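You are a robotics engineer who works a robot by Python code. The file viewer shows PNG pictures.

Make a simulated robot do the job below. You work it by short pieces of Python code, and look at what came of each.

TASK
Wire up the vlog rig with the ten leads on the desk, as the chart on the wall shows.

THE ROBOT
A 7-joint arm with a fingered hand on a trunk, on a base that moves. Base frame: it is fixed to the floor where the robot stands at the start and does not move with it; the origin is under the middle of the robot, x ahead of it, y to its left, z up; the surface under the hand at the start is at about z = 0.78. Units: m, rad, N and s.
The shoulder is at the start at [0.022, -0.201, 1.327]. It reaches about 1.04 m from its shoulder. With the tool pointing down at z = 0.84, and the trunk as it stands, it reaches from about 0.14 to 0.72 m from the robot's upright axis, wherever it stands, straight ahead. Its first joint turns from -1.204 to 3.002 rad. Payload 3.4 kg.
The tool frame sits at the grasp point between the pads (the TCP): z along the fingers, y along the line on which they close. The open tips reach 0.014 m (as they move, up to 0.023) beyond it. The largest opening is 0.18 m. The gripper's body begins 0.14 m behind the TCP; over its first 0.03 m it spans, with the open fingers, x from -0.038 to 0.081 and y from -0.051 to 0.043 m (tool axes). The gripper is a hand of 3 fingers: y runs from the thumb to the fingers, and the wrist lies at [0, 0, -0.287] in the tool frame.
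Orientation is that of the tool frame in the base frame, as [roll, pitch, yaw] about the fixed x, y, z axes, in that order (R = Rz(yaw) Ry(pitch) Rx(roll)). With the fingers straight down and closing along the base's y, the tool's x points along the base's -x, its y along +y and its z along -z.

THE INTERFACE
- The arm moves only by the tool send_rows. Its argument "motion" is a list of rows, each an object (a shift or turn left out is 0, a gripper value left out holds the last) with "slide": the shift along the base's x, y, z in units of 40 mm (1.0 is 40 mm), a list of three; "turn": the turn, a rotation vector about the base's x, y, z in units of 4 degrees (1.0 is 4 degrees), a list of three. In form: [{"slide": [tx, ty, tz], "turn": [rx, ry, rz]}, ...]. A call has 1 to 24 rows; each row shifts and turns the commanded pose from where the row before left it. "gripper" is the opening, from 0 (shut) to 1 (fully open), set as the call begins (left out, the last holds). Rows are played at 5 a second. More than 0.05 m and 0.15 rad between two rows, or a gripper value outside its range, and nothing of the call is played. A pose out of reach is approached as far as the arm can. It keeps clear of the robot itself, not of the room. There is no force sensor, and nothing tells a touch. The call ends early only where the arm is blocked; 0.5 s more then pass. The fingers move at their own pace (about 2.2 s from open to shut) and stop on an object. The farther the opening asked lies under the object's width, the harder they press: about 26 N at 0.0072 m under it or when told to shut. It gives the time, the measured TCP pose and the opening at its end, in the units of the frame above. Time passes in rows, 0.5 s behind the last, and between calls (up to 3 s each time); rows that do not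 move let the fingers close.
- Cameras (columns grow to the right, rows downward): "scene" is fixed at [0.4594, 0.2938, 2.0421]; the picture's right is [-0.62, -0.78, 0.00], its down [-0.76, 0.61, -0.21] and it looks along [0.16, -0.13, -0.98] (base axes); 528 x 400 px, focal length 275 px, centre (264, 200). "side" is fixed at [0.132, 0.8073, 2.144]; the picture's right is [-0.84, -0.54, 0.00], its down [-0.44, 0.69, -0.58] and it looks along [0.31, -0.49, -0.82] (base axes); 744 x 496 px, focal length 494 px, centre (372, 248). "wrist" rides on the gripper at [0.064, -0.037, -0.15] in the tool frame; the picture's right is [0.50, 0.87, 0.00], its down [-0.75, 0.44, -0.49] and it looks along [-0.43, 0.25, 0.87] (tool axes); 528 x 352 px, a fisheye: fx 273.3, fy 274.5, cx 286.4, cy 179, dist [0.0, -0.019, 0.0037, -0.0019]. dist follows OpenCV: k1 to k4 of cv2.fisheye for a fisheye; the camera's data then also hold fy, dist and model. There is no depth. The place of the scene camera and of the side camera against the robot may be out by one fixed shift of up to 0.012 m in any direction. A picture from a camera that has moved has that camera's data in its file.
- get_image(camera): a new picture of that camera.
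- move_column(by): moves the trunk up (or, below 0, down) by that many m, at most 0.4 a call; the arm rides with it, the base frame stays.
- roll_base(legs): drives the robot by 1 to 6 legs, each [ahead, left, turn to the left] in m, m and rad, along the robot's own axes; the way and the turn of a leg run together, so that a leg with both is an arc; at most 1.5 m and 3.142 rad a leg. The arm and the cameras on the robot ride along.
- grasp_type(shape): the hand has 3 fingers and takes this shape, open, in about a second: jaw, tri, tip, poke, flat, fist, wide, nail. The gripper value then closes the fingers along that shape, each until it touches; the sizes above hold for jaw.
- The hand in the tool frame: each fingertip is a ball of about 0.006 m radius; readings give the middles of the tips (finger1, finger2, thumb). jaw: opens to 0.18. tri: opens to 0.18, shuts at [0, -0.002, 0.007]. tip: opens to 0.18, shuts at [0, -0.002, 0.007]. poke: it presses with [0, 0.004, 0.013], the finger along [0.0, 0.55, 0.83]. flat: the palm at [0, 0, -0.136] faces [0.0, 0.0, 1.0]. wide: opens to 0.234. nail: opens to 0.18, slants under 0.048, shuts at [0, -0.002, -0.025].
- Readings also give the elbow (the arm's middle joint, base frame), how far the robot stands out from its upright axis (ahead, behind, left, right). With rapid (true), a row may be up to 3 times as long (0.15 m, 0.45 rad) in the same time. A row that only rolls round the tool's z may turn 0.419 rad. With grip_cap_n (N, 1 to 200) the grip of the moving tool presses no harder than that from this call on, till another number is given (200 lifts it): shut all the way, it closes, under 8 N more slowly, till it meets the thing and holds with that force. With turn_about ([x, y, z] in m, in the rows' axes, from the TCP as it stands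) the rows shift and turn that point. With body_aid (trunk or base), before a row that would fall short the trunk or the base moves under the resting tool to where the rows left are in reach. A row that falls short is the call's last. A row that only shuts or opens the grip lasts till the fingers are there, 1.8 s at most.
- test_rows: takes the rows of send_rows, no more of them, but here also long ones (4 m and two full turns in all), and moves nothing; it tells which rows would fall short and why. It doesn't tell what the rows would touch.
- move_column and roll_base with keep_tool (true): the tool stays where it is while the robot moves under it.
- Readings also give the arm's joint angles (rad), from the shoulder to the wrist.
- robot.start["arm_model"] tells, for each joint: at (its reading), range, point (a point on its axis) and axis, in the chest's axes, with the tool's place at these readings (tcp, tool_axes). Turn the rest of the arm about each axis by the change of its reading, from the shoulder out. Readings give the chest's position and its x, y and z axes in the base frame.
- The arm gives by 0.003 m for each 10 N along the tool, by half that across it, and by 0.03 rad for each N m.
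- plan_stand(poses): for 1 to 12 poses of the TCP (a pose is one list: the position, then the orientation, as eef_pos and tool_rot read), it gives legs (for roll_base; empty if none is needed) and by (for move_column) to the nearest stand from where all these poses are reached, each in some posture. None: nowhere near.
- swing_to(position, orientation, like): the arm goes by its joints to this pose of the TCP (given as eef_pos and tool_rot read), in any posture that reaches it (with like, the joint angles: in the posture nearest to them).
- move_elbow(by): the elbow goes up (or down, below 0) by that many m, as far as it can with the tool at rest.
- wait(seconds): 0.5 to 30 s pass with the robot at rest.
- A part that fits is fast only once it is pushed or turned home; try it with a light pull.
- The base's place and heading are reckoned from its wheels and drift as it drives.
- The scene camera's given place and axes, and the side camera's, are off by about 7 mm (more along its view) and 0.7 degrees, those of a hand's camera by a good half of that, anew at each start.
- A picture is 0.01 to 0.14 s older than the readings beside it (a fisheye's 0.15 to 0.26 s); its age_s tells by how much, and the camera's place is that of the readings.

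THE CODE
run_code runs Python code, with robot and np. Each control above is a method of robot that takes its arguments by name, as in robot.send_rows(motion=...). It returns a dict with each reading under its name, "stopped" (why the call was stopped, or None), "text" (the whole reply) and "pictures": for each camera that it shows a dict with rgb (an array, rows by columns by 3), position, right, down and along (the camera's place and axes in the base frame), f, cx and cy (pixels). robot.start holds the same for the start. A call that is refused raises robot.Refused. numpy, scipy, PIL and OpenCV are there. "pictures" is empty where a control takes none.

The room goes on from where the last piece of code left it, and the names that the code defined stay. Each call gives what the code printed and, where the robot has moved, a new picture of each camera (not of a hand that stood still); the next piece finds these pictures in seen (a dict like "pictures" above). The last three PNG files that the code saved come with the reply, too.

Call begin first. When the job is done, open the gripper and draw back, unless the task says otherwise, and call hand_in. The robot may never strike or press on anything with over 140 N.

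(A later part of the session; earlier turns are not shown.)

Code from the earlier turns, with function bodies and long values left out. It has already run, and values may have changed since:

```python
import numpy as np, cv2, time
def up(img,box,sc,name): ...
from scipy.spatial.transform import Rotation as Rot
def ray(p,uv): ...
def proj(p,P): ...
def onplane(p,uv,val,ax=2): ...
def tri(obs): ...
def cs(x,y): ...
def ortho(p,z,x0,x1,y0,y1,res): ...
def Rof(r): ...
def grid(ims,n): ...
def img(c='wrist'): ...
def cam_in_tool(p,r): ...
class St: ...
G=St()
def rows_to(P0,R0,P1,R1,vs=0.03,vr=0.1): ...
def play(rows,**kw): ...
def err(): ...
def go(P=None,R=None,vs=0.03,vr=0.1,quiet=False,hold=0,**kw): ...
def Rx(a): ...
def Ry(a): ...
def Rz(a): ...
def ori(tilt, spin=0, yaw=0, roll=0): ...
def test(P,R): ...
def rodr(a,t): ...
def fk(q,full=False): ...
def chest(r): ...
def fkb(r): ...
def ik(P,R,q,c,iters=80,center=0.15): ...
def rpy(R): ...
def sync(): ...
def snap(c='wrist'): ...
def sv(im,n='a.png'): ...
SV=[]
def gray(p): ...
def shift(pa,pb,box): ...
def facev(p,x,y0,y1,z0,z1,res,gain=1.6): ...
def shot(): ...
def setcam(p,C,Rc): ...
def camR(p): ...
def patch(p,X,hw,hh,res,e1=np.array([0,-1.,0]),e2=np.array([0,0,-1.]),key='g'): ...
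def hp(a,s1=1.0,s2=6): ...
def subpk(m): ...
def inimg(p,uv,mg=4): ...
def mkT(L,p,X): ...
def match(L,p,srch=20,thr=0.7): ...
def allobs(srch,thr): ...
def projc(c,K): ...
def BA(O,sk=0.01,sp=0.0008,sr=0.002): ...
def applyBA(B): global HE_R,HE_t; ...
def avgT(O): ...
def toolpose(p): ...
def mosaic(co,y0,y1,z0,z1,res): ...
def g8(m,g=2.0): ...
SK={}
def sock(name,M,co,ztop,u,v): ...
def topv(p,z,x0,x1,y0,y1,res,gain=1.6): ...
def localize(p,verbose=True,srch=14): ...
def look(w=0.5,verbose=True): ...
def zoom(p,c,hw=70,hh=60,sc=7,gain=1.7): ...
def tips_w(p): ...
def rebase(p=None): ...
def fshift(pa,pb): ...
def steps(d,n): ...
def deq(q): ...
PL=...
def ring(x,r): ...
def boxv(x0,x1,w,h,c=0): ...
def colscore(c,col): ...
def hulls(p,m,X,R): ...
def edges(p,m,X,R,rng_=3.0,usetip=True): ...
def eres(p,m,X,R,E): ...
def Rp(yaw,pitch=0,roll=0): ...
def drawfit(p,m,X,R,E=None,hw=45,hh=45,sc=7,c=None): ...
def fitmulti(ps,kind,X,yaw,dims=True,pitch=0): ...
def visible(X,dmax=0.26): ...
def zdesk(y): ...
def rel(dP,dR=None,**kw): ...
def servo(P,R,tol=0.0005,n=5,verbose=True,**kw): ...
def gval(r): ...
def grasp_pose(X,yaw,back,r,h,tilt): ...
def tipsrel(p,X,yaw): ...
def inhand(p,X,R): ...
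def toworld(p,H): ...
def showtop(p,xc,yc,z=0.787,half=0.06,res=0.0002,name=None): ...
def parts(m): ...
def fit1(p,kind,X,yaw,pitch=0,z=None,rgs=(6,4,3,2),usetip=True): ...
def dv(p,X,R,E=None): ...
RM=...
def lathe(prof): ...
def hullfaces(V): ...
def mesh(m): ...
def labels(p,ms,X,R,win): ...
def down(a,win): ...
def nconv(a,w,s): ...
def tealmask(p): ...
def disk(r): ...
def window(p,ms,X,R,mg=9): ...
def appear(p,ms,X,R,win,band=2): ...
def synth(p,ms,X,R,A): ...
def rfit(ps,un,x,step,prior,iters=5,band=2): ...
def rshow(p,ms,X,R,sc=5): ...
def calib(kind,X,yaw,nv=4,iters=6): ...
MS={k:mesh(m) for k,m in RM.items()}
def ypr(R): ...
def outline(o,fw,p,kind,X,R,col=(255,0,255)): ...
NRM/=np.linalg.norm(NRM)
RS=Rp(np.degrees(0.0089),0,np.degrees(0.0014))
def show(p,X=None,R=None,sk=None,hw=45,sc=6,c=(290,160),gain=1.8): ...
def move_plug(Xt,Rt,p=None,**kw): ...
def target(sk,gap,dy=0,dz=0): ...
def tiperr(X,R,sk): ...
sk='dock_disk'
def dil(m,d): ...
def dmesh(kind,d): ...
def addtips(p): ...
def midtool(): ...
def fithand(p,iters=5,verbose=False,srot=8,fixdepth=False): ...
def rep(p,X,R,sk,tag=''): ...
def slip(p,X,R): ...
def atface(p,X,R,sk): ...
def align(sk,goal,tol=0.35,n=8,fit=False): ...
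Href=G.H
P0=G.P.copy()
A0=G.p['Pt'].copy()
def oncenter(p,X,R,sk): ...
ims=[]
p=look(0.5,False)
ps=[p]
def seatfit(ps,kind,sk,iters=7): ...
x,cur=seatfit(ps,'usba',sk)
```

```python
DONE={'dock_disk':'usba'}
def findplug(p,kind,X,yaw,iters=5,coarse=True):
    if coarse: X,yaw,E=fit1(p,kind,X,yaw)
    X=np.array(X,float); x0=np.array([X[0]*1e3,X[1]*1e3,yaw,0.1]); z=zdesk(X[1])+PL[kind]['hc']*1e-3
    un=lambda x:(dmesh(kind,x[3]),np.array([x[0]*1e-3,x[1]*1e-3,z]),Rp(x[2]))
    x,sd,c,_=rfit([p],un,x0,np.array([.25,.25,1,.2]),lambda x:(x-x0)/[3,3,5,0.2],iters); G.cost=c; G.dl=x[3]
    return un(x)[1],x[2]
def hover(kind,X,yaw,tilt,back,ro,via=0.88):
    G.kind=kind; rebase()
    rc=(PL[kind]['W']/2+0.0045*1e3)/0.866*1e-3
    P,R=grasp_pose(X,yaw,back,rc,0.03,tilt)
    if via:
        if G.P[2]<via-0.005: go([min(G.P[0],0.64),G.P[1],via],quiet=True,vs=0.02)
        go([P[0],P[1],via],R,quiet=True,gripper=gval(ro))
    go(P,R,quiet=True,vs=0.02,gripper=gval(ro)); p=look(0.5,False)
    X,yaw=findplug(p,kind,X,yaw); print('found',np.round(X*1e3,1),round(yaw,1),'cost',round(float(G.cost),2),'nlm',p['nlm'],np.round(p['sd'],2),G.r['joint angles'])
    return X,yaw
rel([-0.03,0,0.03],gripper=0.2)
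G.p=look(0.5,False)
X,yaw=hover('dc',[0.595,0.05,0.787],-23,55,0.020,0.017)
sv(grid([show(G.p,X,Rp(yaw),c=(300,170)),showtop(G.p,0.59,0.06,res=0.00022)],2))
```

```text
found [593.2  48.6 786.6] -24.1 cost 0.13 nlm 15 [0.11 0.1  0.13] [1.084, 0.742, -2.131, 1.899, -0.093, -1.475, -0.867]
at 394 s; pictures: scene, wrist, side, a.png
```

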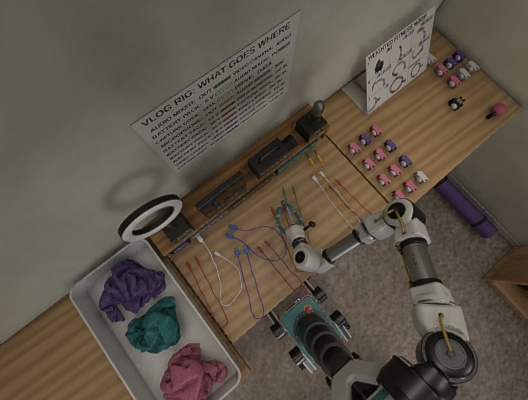

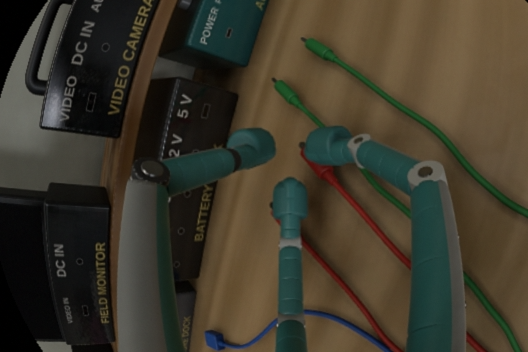

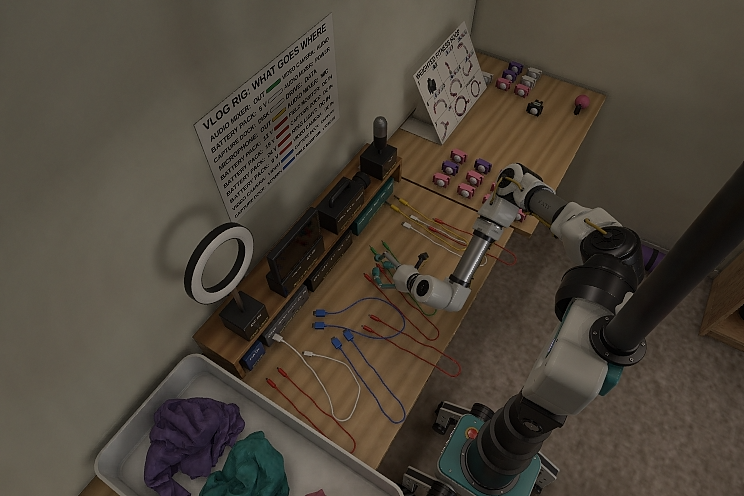

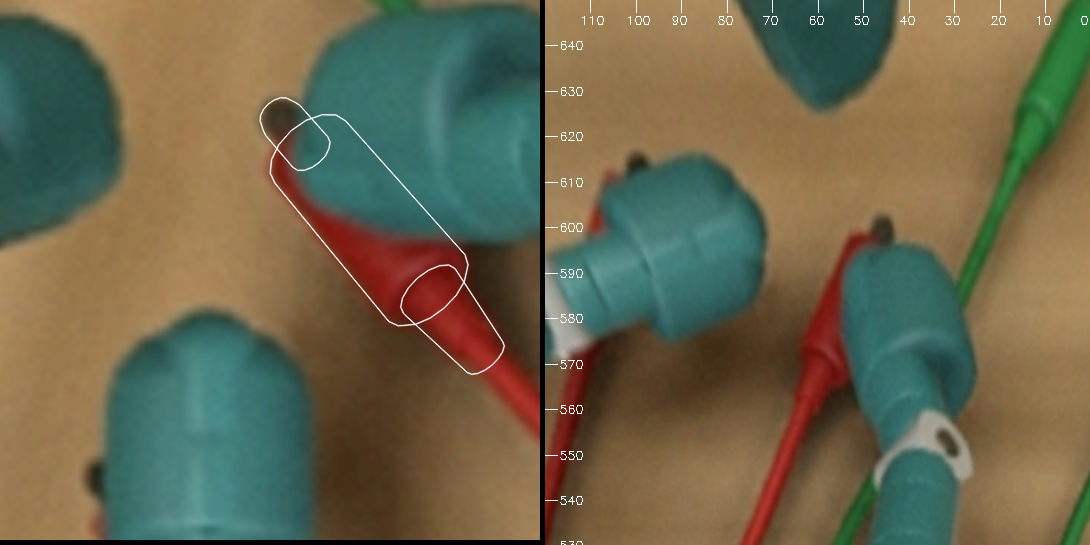

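```python
X,yaw=findplug(SV[19],'dc',[0.607,0.101],-14); print(X,yaw)
X,yaw=hover('dc',X,yaw,55,0.020,0.017,via=0)
def descend(X,yaw,tilt,back,rc,h,tol=0.0007):
    P,R=grasp_pose(X,yaw,back,rc,h,tilt); p=G.p
    rel(P-p['Pt'],R@p['Rt'].T,vs=0.008); return servo(P,R,tol,3)
p=descend(X,yaw,55,0.020,0.012,0.0095); X,yaw=findplug(p,'dc',X,yaw,coarse=False); print(tipsrel(p,X,yaw),X,yaw)
ims=[show(p,X,Rp(yaw))]; G.H=inhand(p,X,Rp(yaw)); P=p['Pt'].copy(); P0=G.P.copy()
for r_,dz in [(0.0145,-0.004),(0.0125,-0.002),(0.0105,-0.001)]:
    rel([0,0,dz],gripper=gval(r_),hold=1); p=look(0.5,False)
    Xf,yf=findplug(p,'dc',X,yaw,coarse=False); print(r_,G.r['width'],tipsrel(p,X,yaw),np.round((Xf-X)@Rp(yaw)*1e3,2),round(yf,1),'lag',np.round((p['Pt']-P-G.P+P0)*1e3,1))
    ims.append(show(p,Xf,Rp(yf)))
G.H=inhand(p,Xf,Rp(yf)); G.ft=[[],[],[]]; G.tz=0
def fithand(p,iters=5,verbose=False,srot=8,fixdepth=False,sdl=0.08):
    X0,R0_=toworld(p,G.H); piv=np.array([-0.015,0,0]); C0=X0+R0_@piv; rnd=RM[G.kind]['rnd']
    def un(x):
        R=R0_@Rp(x[3],x[4],0 if rnd else x[6]); return dmesh(G.kind,x[5]),C0+R0_@x[:3]*1e-3-R@piv,R
    addtips(p); mid=p['Pt']+p['Rt']@midtool(); d=R0_.T@(C0-p['position']); d/=np.linalg.norm(d)
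    def prior(x):
        _,X,R=un(x); q=R.T@(mid-X)*1e3
        return np.r_[x[:3]@d/(0.03 if fixdepth else 3),(q[1]-G.ty)/G.sy,(q[2]-G.tz)/G.sz,x[:3]/4,x[3:5]/srot,(x[5]-G.dl0)/(0.3 if fixdepth else sdl),x[6:]/srot]
    n=6 if rnd else 7; x0=np.zeros(n); x0[5]=G.dl
    x,sd,c,As=rfit([p],un,x0,np.array([.25,.25,.25,1,1,0.2,1.5])[:n],prior,iters)
    _,X,R=un(x)
    if rnd: a=ypr(R); R=Rp(a[0],a[1],0)
    G.H=inhand(p,X,R); G.cost=c; G.dl=x[5]; G.sd=sd
    if verbose: print('hand: d',np.round(x,2),'sd',np.round(sd,2))
    return X,R
G.ty=0.8; G.sy=0.2; G.sz=1.0; G.dl0=0.0
rel([0,0,0.012],vs=0.004); LOG=[]
for k in range(8):
    p=look(0.5 if k<2 else 1.5,False); LOG.append(p)
for p in LOG:
    Xh,Rh=fithand(p,4); rep(p,Xh,Rh,'b12',str(p['r']['fingertips'][:2])); ims.append(show(p,Xh,Rh))
sv(grid([cv2.resize(i,None,fx=0.75,fy=0.75,interpolation=cv2.INTER_AREA) for i in ims],4))
```

```text
[0.6064 0.1009 0.7866] -17.298671576982642
found [606.2 101.3 786.6] -17.6 cost 0.12 nlm 12 [0.12 0.09 0.14] [1.086, 0.679, -2.128, 1.878, -0.105, -1.445, -0.913]
servo k 3 err [-0.13  0.46 -0.35] [-0.03 -0.03 -0.08] nlm 10 [0.15 0.13 0.19]
[[-22.1, -14.3, 1.5], [-21.2, 14.9, 0.8], [-6.9, 0.3, 22.9]] [0.6062 0.1013 0.7866] -17.801879991624183
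0.0145 0.0167 [[-21.0, -12.5, 1.0], [-21.0, 12.9, 0.2], [-9.0, 0.2, 17.3]] [ 0.27  0.36 -0.  ] -17.3 lag [ 0.1 -0.3  1.1]
0.0125 0.0122 [[-19.9, -12.5, 0.0], [-20.1, 11.1, 1.2], [-9.3, 0.2, 16.1]] [ 0.78 -0.34 -0.  ] -17.6 lag [ 0.  -0.3  2.7]
0.0105 0.0102 [[-19.0, -10.8, -0.3], [-18.1, 11.4, 0.1], [-10.5, -1.6, 13.8]] [ 0.92 -0.23 -0.  ] -17.1 lag [ 0.2 -0.9  2.9]
[[0.01, 0.0052, 0.0069], [-0.0103, 0.005, 0.0073]] tip [-99.57  13.61 -18.72] ypr [-18.   -0.7  -0.1] mid [-19.4   0.9  -0.1] dl 0.0 cost 0.25 nlm 11 t 416.5
[[0.01, 0.0052, 0.0069], [-0.0103, 0.005, 0.0073]] tip [-99.13  13.29 -18.78] ypr [-18.4   0.3  -0.1] mid [-20.    0.9   0.4] dl -0.06 cost 0.19 nlm 11 t 416.5
[[0.01, 0.0052, 0.0069], [-0.0098, 0.0061, 0.0088]] tip [-99.1   14.49 -20.14] ypr [-16.2  -1.2  -0.1] mid [-19.5   0.7   0.5] dl -0.04 cost 0.23 nlm 11 t 416.5
[[0.01, 0.0052, 0.0069], [-0.0102, 0.0067, 0.0069]] tip [-99.21  14.22 -19.62] ypr [-16.5  -0.3  -0.1] mid [-19.8   0.9   0.4] dl -0.03 cost 0.22 nlm 11 t 416.5
[[0.0106, 0.0071, 0.0063], [-0.0097, 0.0043, 0.0069]] tip [-99.6   12.38 -19.04] ypr [-19.9   0.8  -0.1] mid [-20.4   0.9   0.4] dl -0.05 cost 0.25 nlm 11 t 416.5
[[0.0049, 0.0074, 0.007], [-0.004, 0.0033, 0.0049]] tip [-99.58  13.84 -18.71] ypr [-17.1   0.2  -0.1] mid [-20.    1.2  -0.1] dl 0.24 cost 0.43 nlm 11 t 416.5
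[[0.0087, 0.0054, 0.0068], [-0.0096, 0.0055, 0.0066]] tip [-96.83  15.16 -16.78] ypr [-14.1   4.9  -0.1] mid [-22.6   0.8   1.3] dl 0.01 cost 0.22 nlm 11 t 416.5
[[0.0087, 0.0054, 0.0068], [-0.0099, 0.0044, 0.0072]] tip [-95.85  16.28 -16.77] ypr [-11.3   4.8  -0.1] mid [-22.9   0.9   1.4] dl -0.02 cost 0.2 nlm 11 t 416.5
at 417 s; pictures: scene, wrist, side, a.png
```

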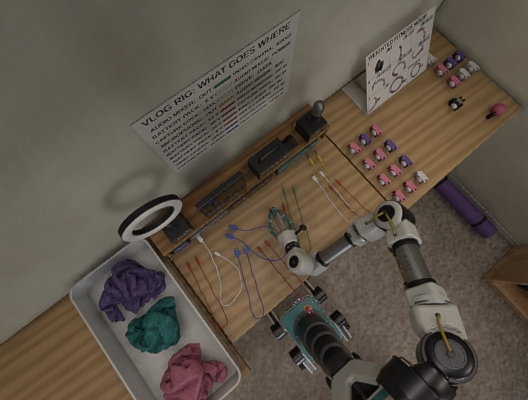

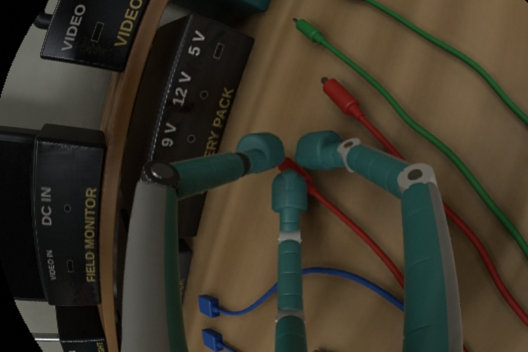

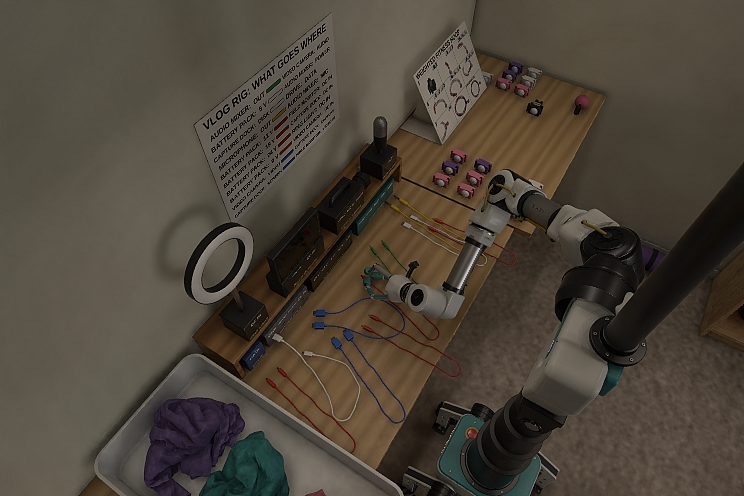

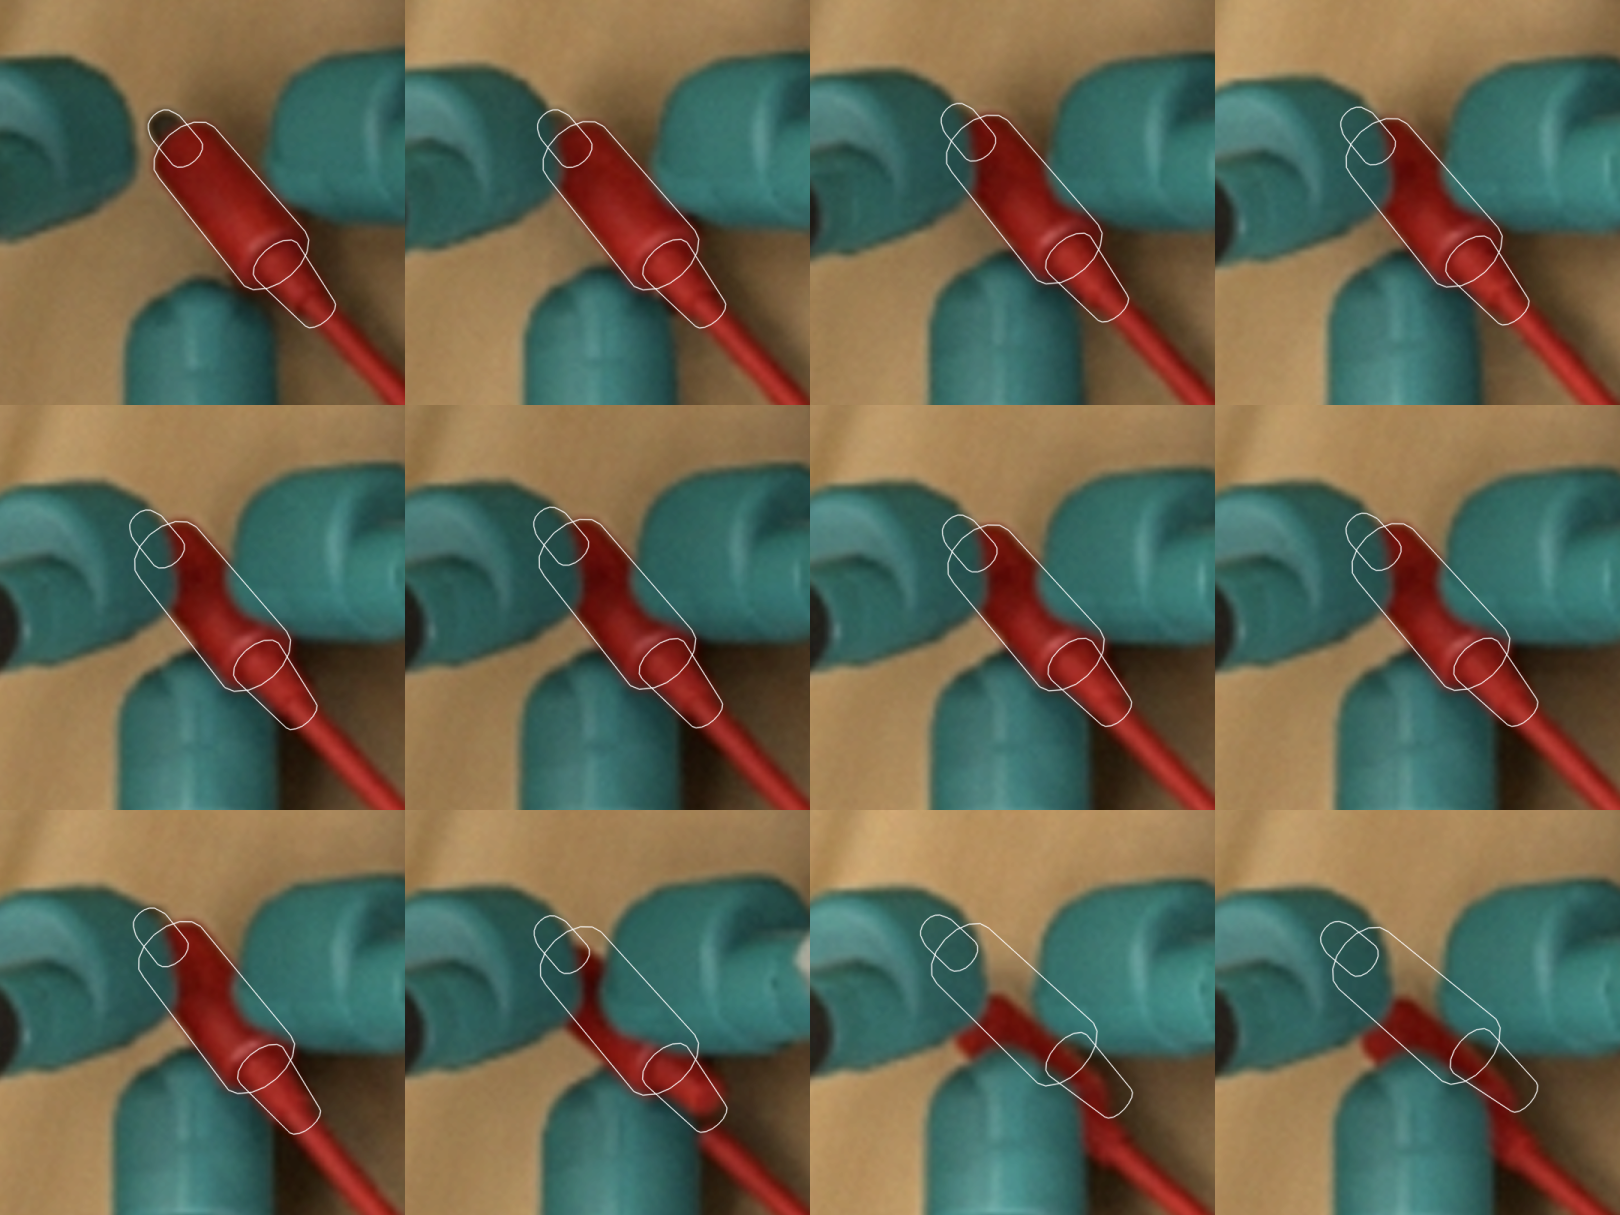

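```python
rel([0,0,0.012],gripper=gval(0.022),hold=1); p=look(0.5,False)
showtop(p,0.60,0.11,name='a.png');
```

```text
at 419 s; pictures: scene, wrist, side, a.png
```

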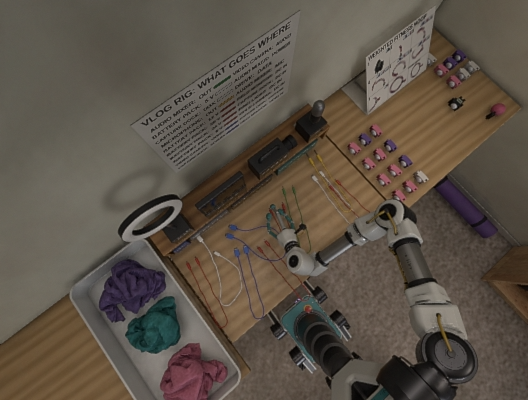

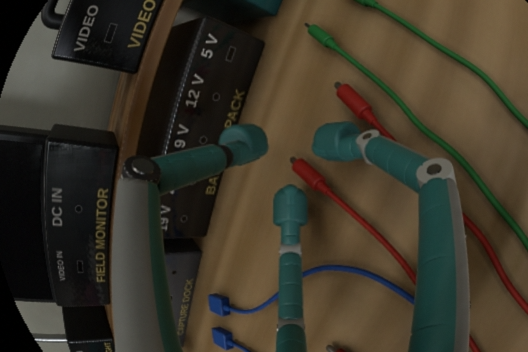

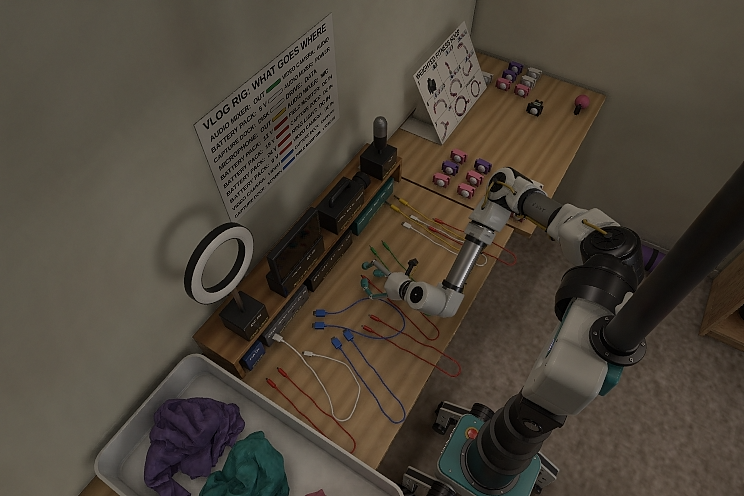

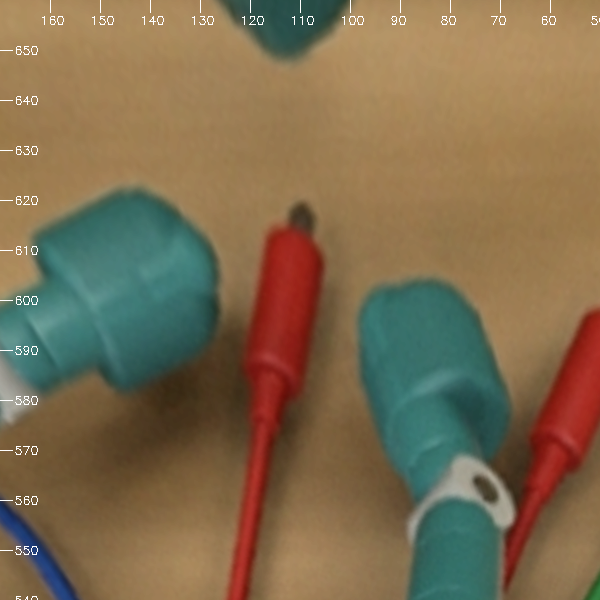

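```python
X,yaw=findplug(p,'dc',[0.610,0.111],-9); print(X,yaw)
def pinch(kind,X,yaw,back=0.020,tilt=55,cap=3,rfin=None,press=0.007,ims=None):
    G.kind=kind; rc=(PL[kind]['W']/2+4.5)/0.866*1e-3; rfin=rfin or rc-0.001
    rel([0,0,0],gripper=gval(rc+0.005),grip_cap_n=200)
    p=descend(X,yaw,tilt,back,rc,0.0095); X,yaw=findplug(p,kind,X,yaw,coarse=False); print('down',tipsrel(p,X,yaw))
    if ims is not None: ims.append(show(p,X,Rp(yaw)))
    P=p['Pt'].copy(); P0=G.P.copy()
    rel([0,0,-press*4/7],gripper=gval(rc+0.0028),hold=1,grip_cap_n=cap)
    rel([0,0,-press*3/7],gripper=gval(rfin),hold=6); p=look(0.5,False)
    Xf,yf=findplug(p,kind,X,yaw,coarse=False); print('shut',G.r['width'],tipsrel(p,Xf,yf),np.round((Xf-X)@Rp(yaw)*1e3,2),round(yf-yaw,1),'lag',np.round((p['Pt']-P-G.P+P0)*1e3,1))
    if ims is not None: ims.append(show(p,Xf,Rp(yf)))
    G.H=inhand(p,Xf,Rp(yf)); G.ft=[[],[],[]]
    return Xf,yf
ims=[]
pinch('dc',X,yaw,rfin=0.0105,ims=ims)
rel([0,0,0.012],vs=0.004); LOG=[]
for k in range(10):
    p=look(0.5 if k<2 else 2,False); LOG.append(p)
for p in LOG:
    Xh,Rh=fithand(p,4); rep(p,Xh,Rh,'b12',str(p['r']['fingertips'][:2])); ims.append(show(p,Xh,Rh))
def small(ims,n=4,f=0.6): sv(grid([cv2.resize(i,None,fx=f,fy=f,interpolation=cv2.INTER_AREA) for i in ims],n))
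small(ims)
```

```text
[0.6094 0.111  0.7867] -10.378295104157225
servo k 3 err [ 0.09 -0.85 -0.01] [ 0.13  0.11 -0.32] nlm 11 [0.16 0.1  0.18]
down [[-21.2, -14.9, 1.7], [-21.6, 12.3, 1.1], [-6.4, -0.7, 22.6]]
shut 0.0129 [[-22.3, -9.8, 0.2], [-21.1, 12.0, 0.1], [-14.3, 0.0, 12.0]] [ 0.29 -0.65 -0.  ] -0.4 lag [-2.1  0.8  0.9]
[[0.009, 0.0043, 0.0072], [-0.0107, 0.0041, 0.007]] tip [-92.61  25.35 -19.56] ypr [-11.7  -0.7  -0.1] mid [-21.8   0.9   0.2] dl -0.04 cost 0.21 nlm 12 t 445.5
[[0.0101, 0.0041, 0.006], [-0.0107, 0.0041, 0.007]] tip [-93.06  25.33 -19.31] ypr [-11.4  -0.6  -0.1] mid [-21.7   0.8   0.1] dl -0.01 cost 0.19 nlm 12 t 445.5
[[0.0099, 0.0039, 0.0072], [-0.0107, 0.0041, 0.007]] tip [-93.02  25.34 -19.16] ypr [-11.4  -0.3  -0.1] mid [-21.6   0.8   0.1] dl -0.03 cost 0.18 nlm 12 t 445.5
[[0.0099, 0.0039, 0.0072], [-0.0107, 0.0041, 0.007]] tip [-93.25  25.24 -18.87] ypr [-11.4  -0.2  -0.1] mid [-21.4   0.9  -0.1] dl -0.03 cost 0.21 nlm 12 t 445.5
[[0.0099, 0.0039, 0.0072], [-0.0107, 0.0041, 0.007]] tip [-93.19  25.3  -19.08] ypr [-11.3  -0.4  -0.1] mid [-21.4   0.9  -0. ] dl -0.03 cost 0.2 nlm 12 t 445.5
[[0.0099, 0.0039, 0.0072], [-0.0107, 0.0041, 0.007]] tip [-93.1   25.35 -19.09] ypr [-11.3  -0.3  -0.1] mid [-21.5   0.9   0.1] dl -0.04 cost 0.22 nlm 12 t 445.5
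[[0.0099, 0.0039, 0.0072], [-0.0107, 0.0041, 0.007]] tip [-93.22  25.32 -18.99] ypr [-11.3  -0.4  -0.1] mid [-21.4   0.9  -0.1] dl -0.03 cost 0.2 nlm 12 t 445.5
[[0.0101, 0.0041, 0.006], [-0.0107, 0.0041, 0.007]] tip [-93.18  25.31 -19.15] ypr [-11.4  -0.4  -0.1] mid [-21.5   0.8   0.1] dl -0.04 cost 0.2 nlm 12 t 445.5
[[0.0101, 0.0041, 0.006], [-0.0107, 0.0041, 0.007]] tip [-93.22  25.33 -18.94] ypr [-11.3  -0.2  -0.1] mid [-21.4   0.9  -0. ] dl -0.04 cost 0.18 nlm 13 t 445.5
[[0.0101, 0.0041, 0.006], [-0.0107, 0.0041, 0.007]] tip [-93.08  25.35 -19.12] ypr [-11.3  -0.3  -0.1] mid [-21.6   0.8   0.1] dl -0.03 cost 0.2 nlm 12 t 445.5
at 445 s; pictures: scene, wrist, side, a.png
```

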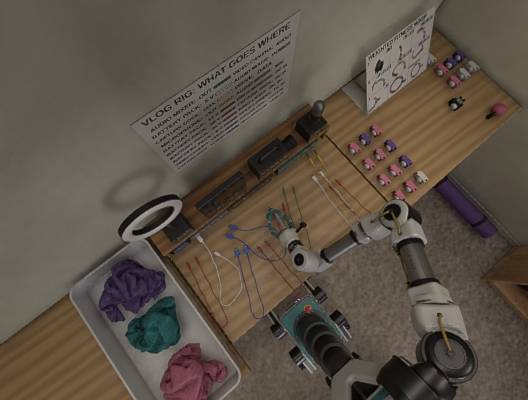

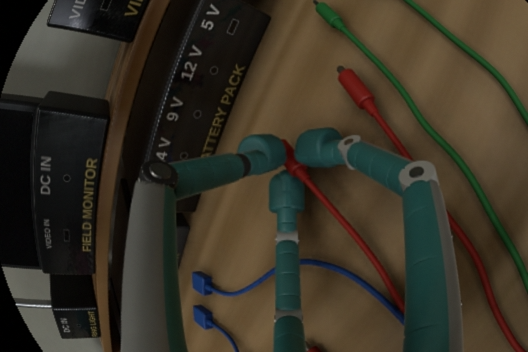

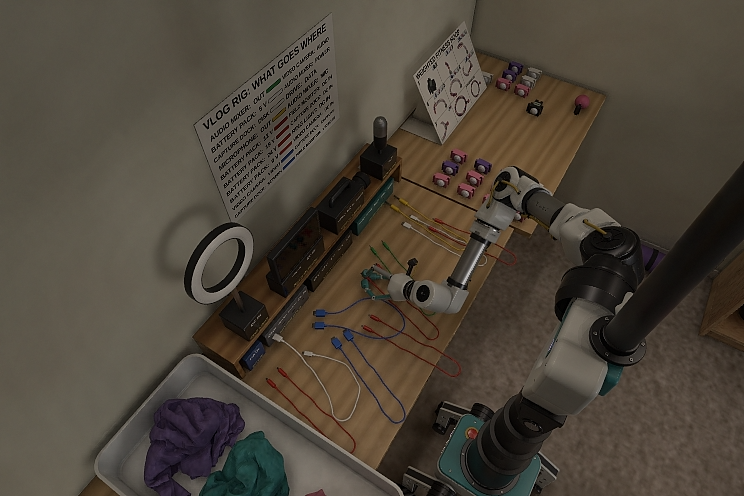

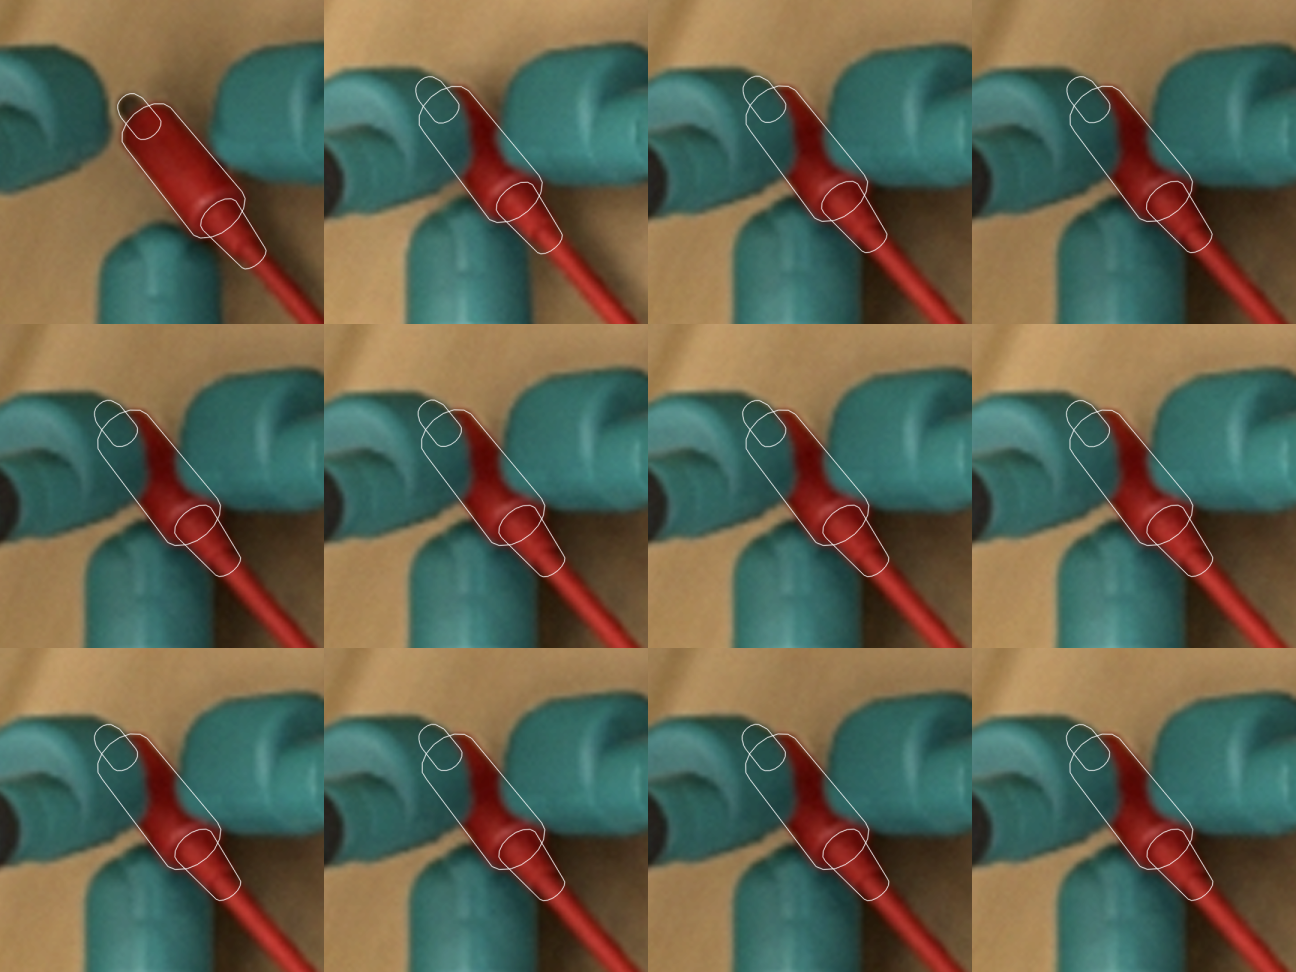

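```python
def rep(p,X,R,sk,tag=''):
    print(tag,'tip',np.round(tiperr(X,R,sk),2),'ypr',np.round(ypr(RS.T@R),1),'mid',np.round(R.T@(p['Pt']+p['Rt']@midtool()-X)*1e3,1),'dl %.2f cost %.2f nlm %d t %.0f'%(G.dl,G.cost,p['nlm'],p['r']['t']))
def lf(sk,fixdepth=False,tag='',it=4):
    p=look(0.5,False); X,R=fithand(p,it,fixdepth=fixdepth); rep(p,X,R,sk,tag); return p,X,R
sk='b12'; ims=[]
rel([0,0,0.018],vs=0.008); p,Xh,Rh=lf(sk)
move_plug(*target(sk,0.04),vs=0.01,vr=0.04); p,Xh,Rh=lf(sk); ims.append(show(p,Xh,Rh,sk))
move_plug(*target(sk,0.012),vs=0.008); p,Xh,Rh=lf(sk,True); ims.append(show(p,Xh,Rh,sk))
move_plug(*target(sk,0.004),vs=0.005); p,Xh,Rh=lf(sk,True); ims.append(show(p,Xh,Rh,sk))
print(align(sk,np.array([-2,0,0])),tiperr(*toworld(G.p,G.H),sk))
small(ims,3,1)
```

```text
tip [-93.96  24.9   -1.02] ypr [-11.5  -0.1  -0.1] mid [-21.4   0.8  -0.1] dl -0.06 cost 0.20 nlm 13 t 447
 tip [-42.01  -1.49  -0.58] ypr [-0.8 -0.9 -0.1] mid [-21.4   0.8   0.1] dl -0.00 cost 0.23 nlm 11 t 449
 tip [-9.19  1.23  0.85] ypr [-0.6  0.9 -0.1] mid [-21.4   0.8   0.2] dl -0.08 cost 0.26 nlm 13 t 451
 tip [-3.64 -0.36  0.03] ypr [ 0.3  1.2 -0.1] mid [-21.7   0.8   0.1] dl 0.03 cost 0.24 nlm 12 t 453
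3 [-2.1897  0.0888  0.3145]
at 456 s; pictures: scene, wrist, side, a.png
```

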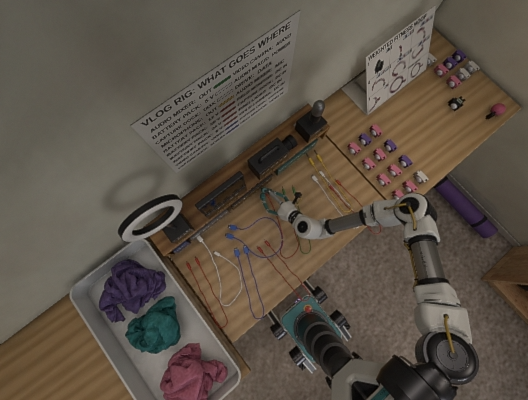

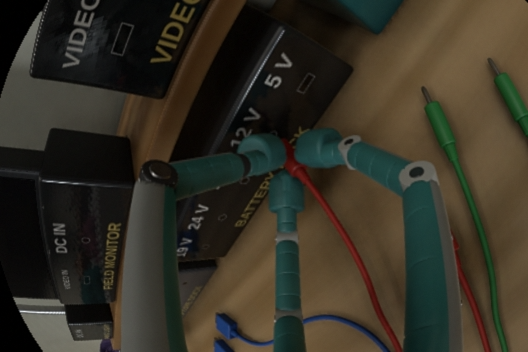

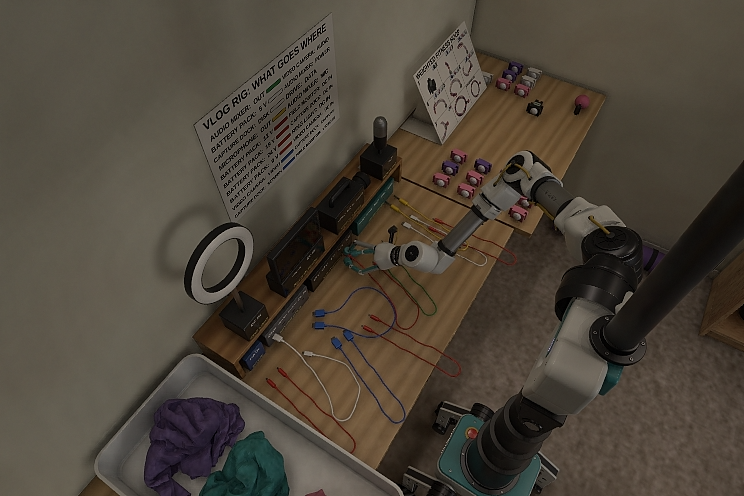

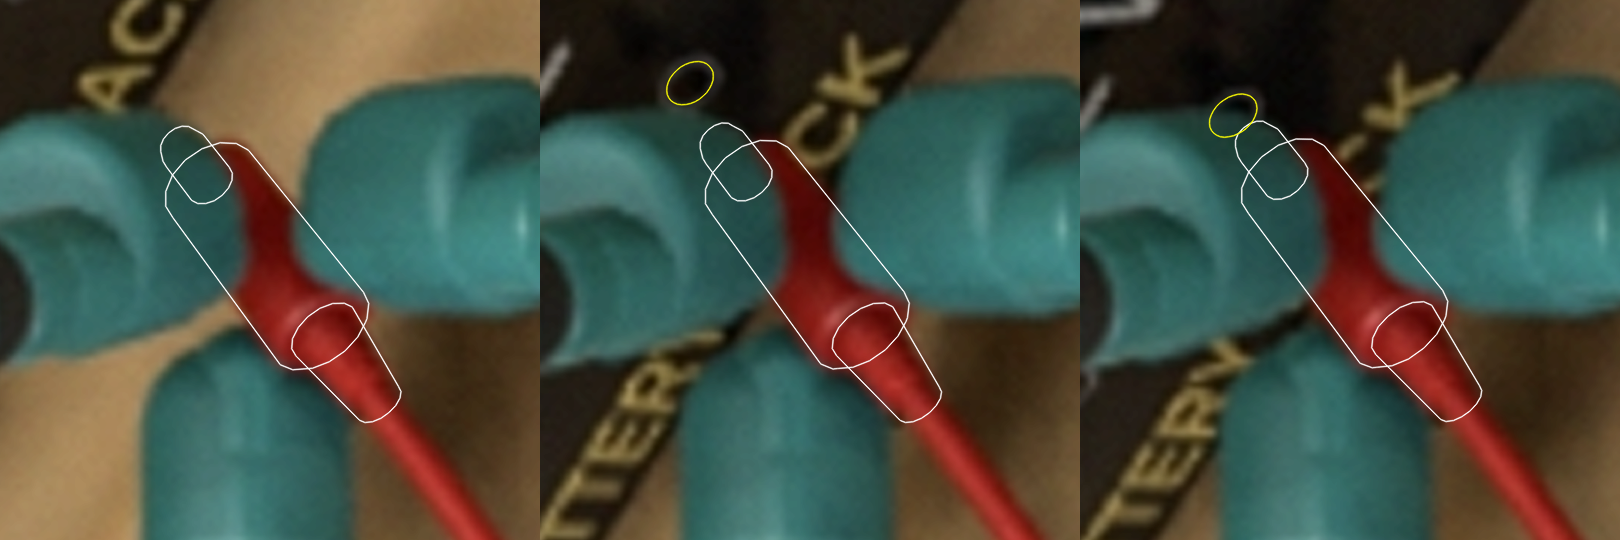

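```python
def mark():
    global Href
    Href=G.H; G.P0=G.P.copy(); G.A0=G.p['Pt'].copy()
def lagv(): return RS.T@(G.p['Pt']-G.A0-G.P+G.P0)*1e3
def pstep(sk,d,**kw):
    rel(RS@np.array(d)*1e-3,**kw); p=look(0.5,False); X,R=fithand(p,4,fixdepth=True)
    rep(p,X,R,sk,'slip'+str(np.round(slip(p,X,R),1))+' lag'+str(np.round(lagv(),1))+' oc'+str(np.round(oncenter(p,X,R,sk),1)))
    return p,X,R
mark(); ims=[]
for k in range(8):
    e=tiperr(*toworld(G.p,Href),sk)
    p,Xh,Rh=pstep(sk,[1.7,-0.4*e[1],-0.4*e[2]]); ims.append(show(p,Xh,Rh,sk))
    if np.linalg.norm(slip(p,Xh,Rh))>2 or lagv()[0]<-4: break
print(G.r['fingertips']); small(ims,4,0.7)
```

```text
slip[-0.1  0.3  0.2] lag[ 0.4 -0.7 -0.5] oc[-0.2 -0.3 -0.1 -0. ] tip [-0.18 -0.28 -0.13] ypr [ 1.   1.6 -0.1] mid [-21.6   0.7   0.3] dl 0.01 cost 0.25 nlm 12 t 457
slip[-0.2  0.2 -0.4] lag[-0.3  0.2  0. ] oc[0.3 0.4 0.2 0.5] tip [ 0.64  0.63 -0.08] ypr [ 0.8  0.7 -0.1] mid [-21.4   0.8   0.3] dl 0.20 cost 0.26 nlm 13 t 458
slip[-0.7  1.1 -1.5] lag[-0.4 -0.2 -0.3] oc[0.1 0.  0.  2.6] tip [ 1.81  0.97 -1.69] ypr [ 2.7 -1.2 -0.1] mid [-21.    0.9   0.4] dl 0.15 cost 0.27 nlm 13 t 459
slip[-2.4  3.2 -5.5] lag[ 0.5 -0.3  0.4] oc[-2.3  0.3  0.2  7.7] tip [ 2.74  3.13 -4.9 ] ypr [ 7.1 -8.7 -0.1] mid [-20.1   1.    0.4] dl 0.60 cost 0.37 nlm 11 t 460
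[[0.0099, 0.0052, 0.0072], [-0.0113, 0.0051, 0.0066], [0.0002, -0.0102, 0.0056]]
at 460 s; pictures: scene, wrist, side, a.png
```

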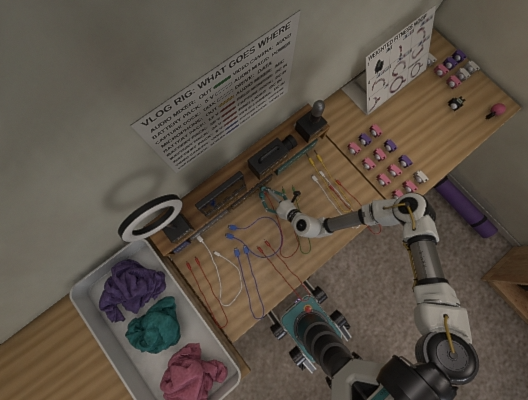

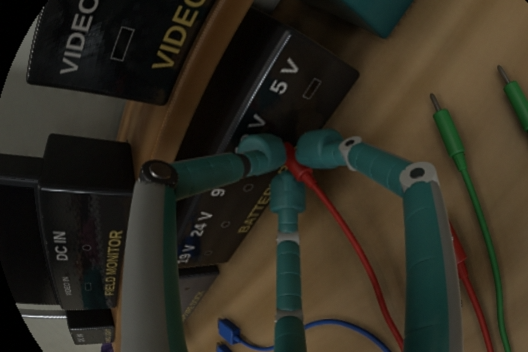

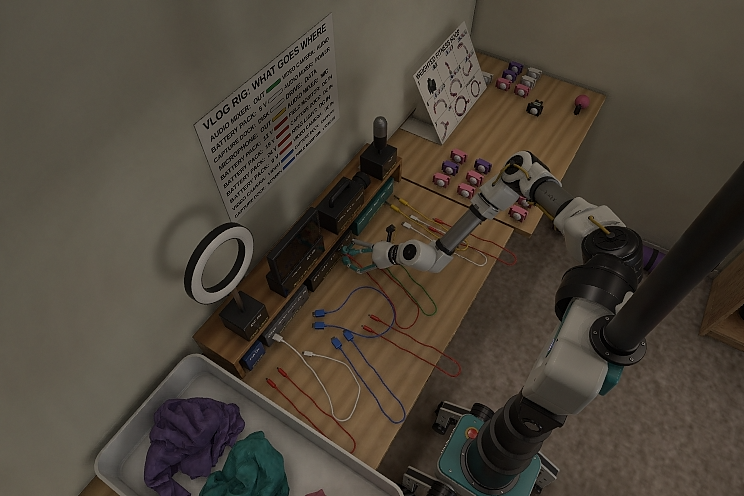

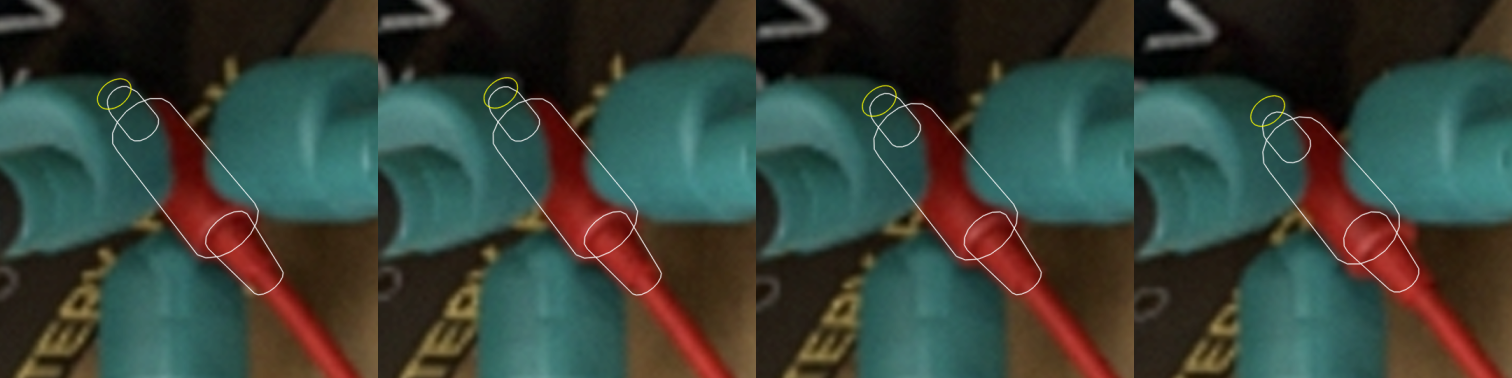

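```python
def fitcost(p,X,R,dl=0):
    ms=dmesh(G.kind,dl); A=appear(p,ms,X,R,window(p,ms,X,R)); r2=(A['res']**2).sum(-1)
    return float((np.log1p(r2/18.**2)*A['W0']).sum()/max(A['W0'].sum(),1))
def track(p,Hs=None,shifts=(0,-1.5,-3,-4.5),it=4,**kw):
    Hs=Hs or [G.H]; best=None
    for H_ in Hs:
        for s_ in shifts:
            Hc=(H_[0]+H_[1][:,0]*s_*1e-3,H_[1]); c=fitcost(p,*toworld(p,Hc),G.dl0)
            if best is None or c<best[0]: best=(c,Hc)
    G.H=best[1]; G.dl=G.dl0
    return fithand(p,it,**kw)
p=G.p
print([round(fitcost(p,*toworld(p,(Href[0]+Href[1][:,0]*s_*1e-3,Href[1]))),3) for s_ in np.arange(0,-8,-1)])
Xh,Rh=track(p,[Href],np.arange(0,-7,-1),6,fixdepth=True); rep(p,Xh,Rh,sk,'slip'+str(np.round(slip(p,Xh,Rh),1))+' oc'+str(np.round(oncenter(p,Xh,Rh,sk),1)))
sv(grid([show(p,Xh,Rh,sk,gain=3),rshow(p,MS['dc'],Xh,Rh,6)],2))
```

```text
[0.233, 0.227, 0.216, 0.205, 0.2, 0.2, 0.184, 0.194]
slip[-5.6 -0.4  0.7] oc[ 0.7  0.2  0.1 -1.9] tip [-0.53 -0.51  1.33] ypr [ 0.5  2.9 -0.1] mid [-16.3   1.3  -0.1] dl 0.22 cost 0.26 nlm 11 t 460
at 460 s; pictures: a.png
```

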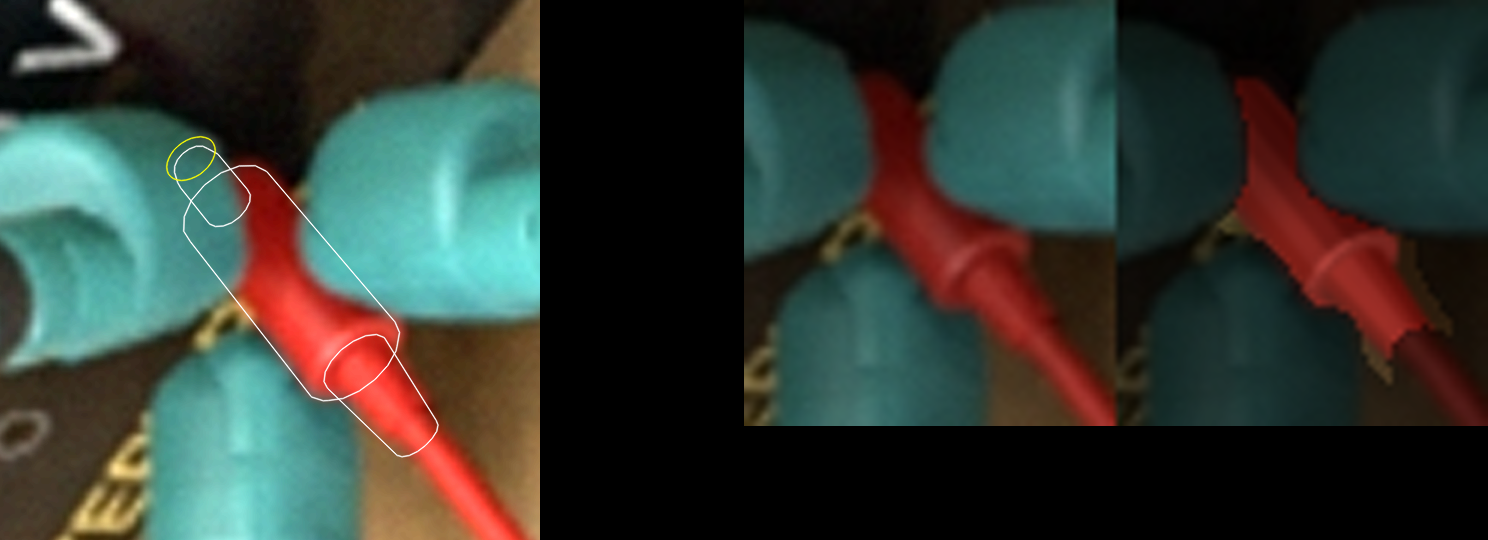

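```python
def pstep(sk,d,shifts=(0,-1.2,-2.4),**kw):
    rel(RS@np.array(d)*1e-3,**kw); p=look(0.5,False); X,R=track(p,None,shifts,4,fixdepth=True)
    rep(p,X,R,sk,'slip'+str(np.round(slip(p,X,R),1))+' lag'+str(np.round(lagv(),1))+' oc'+str(np.round(oncenter(p,X,R,sk),1)))
    return p,X,R
Href=G.H; ims=[]
p,Xh,Rh=pstep(sk,[0,0,0],grip_cap_n=12,gripper=gval(0.009)); ims.append(show(p,Xh,Rh,sk,gain=2.5)); print(G.r['fingertips'])
for k in range(4):
    p,Xh,Rh=pstep(sk,[2,0,0]); ims.append(show(p,Xh,Rh,sk,gain=2.5)); print(G.r['fingertips'])
    if np.linalg.norm(slip(p,Xh,Rh))>3 or lagv()[0]<-6: break
small(ims,3,0.9)
```

```text
slip[-2.8  2.4 -0.2] lag[ 0.3 -0.3  0.1] oc[-3.6  1.8  1.   0.3] tip [-3.45  1.87  0.83] ypr [ 5.1  2.5 -0.1] mid [-13.6   0.4   0.6] dl 0.16 cost 0.25 nlm 11 t 461
[[0.0081, 0.0019, 0.0049], [-0.0082, 0.0019, 0.0054], [-0.0004, -0.0023, 0.0027]]
slip[-3.4  1.7  1.3] lag[-0.7  0.4 -0.2] oc[-2.5  2.2  1.3 -1. ] tip [-3.14  1.84  1.95] ypr [ 4.1  5.2 -0.1] mid [-12.9   0.8   0.5] dl 0.02 cost 0.19 nlm 11 t 462
[[0.0083, 0.0035, 0.0056], [-0.0091, 0.0018, 0.0055], [-0.0004, -0.0023, 0.0027]]
at 462 s; pictures: scene, wrist, side, a.png
```

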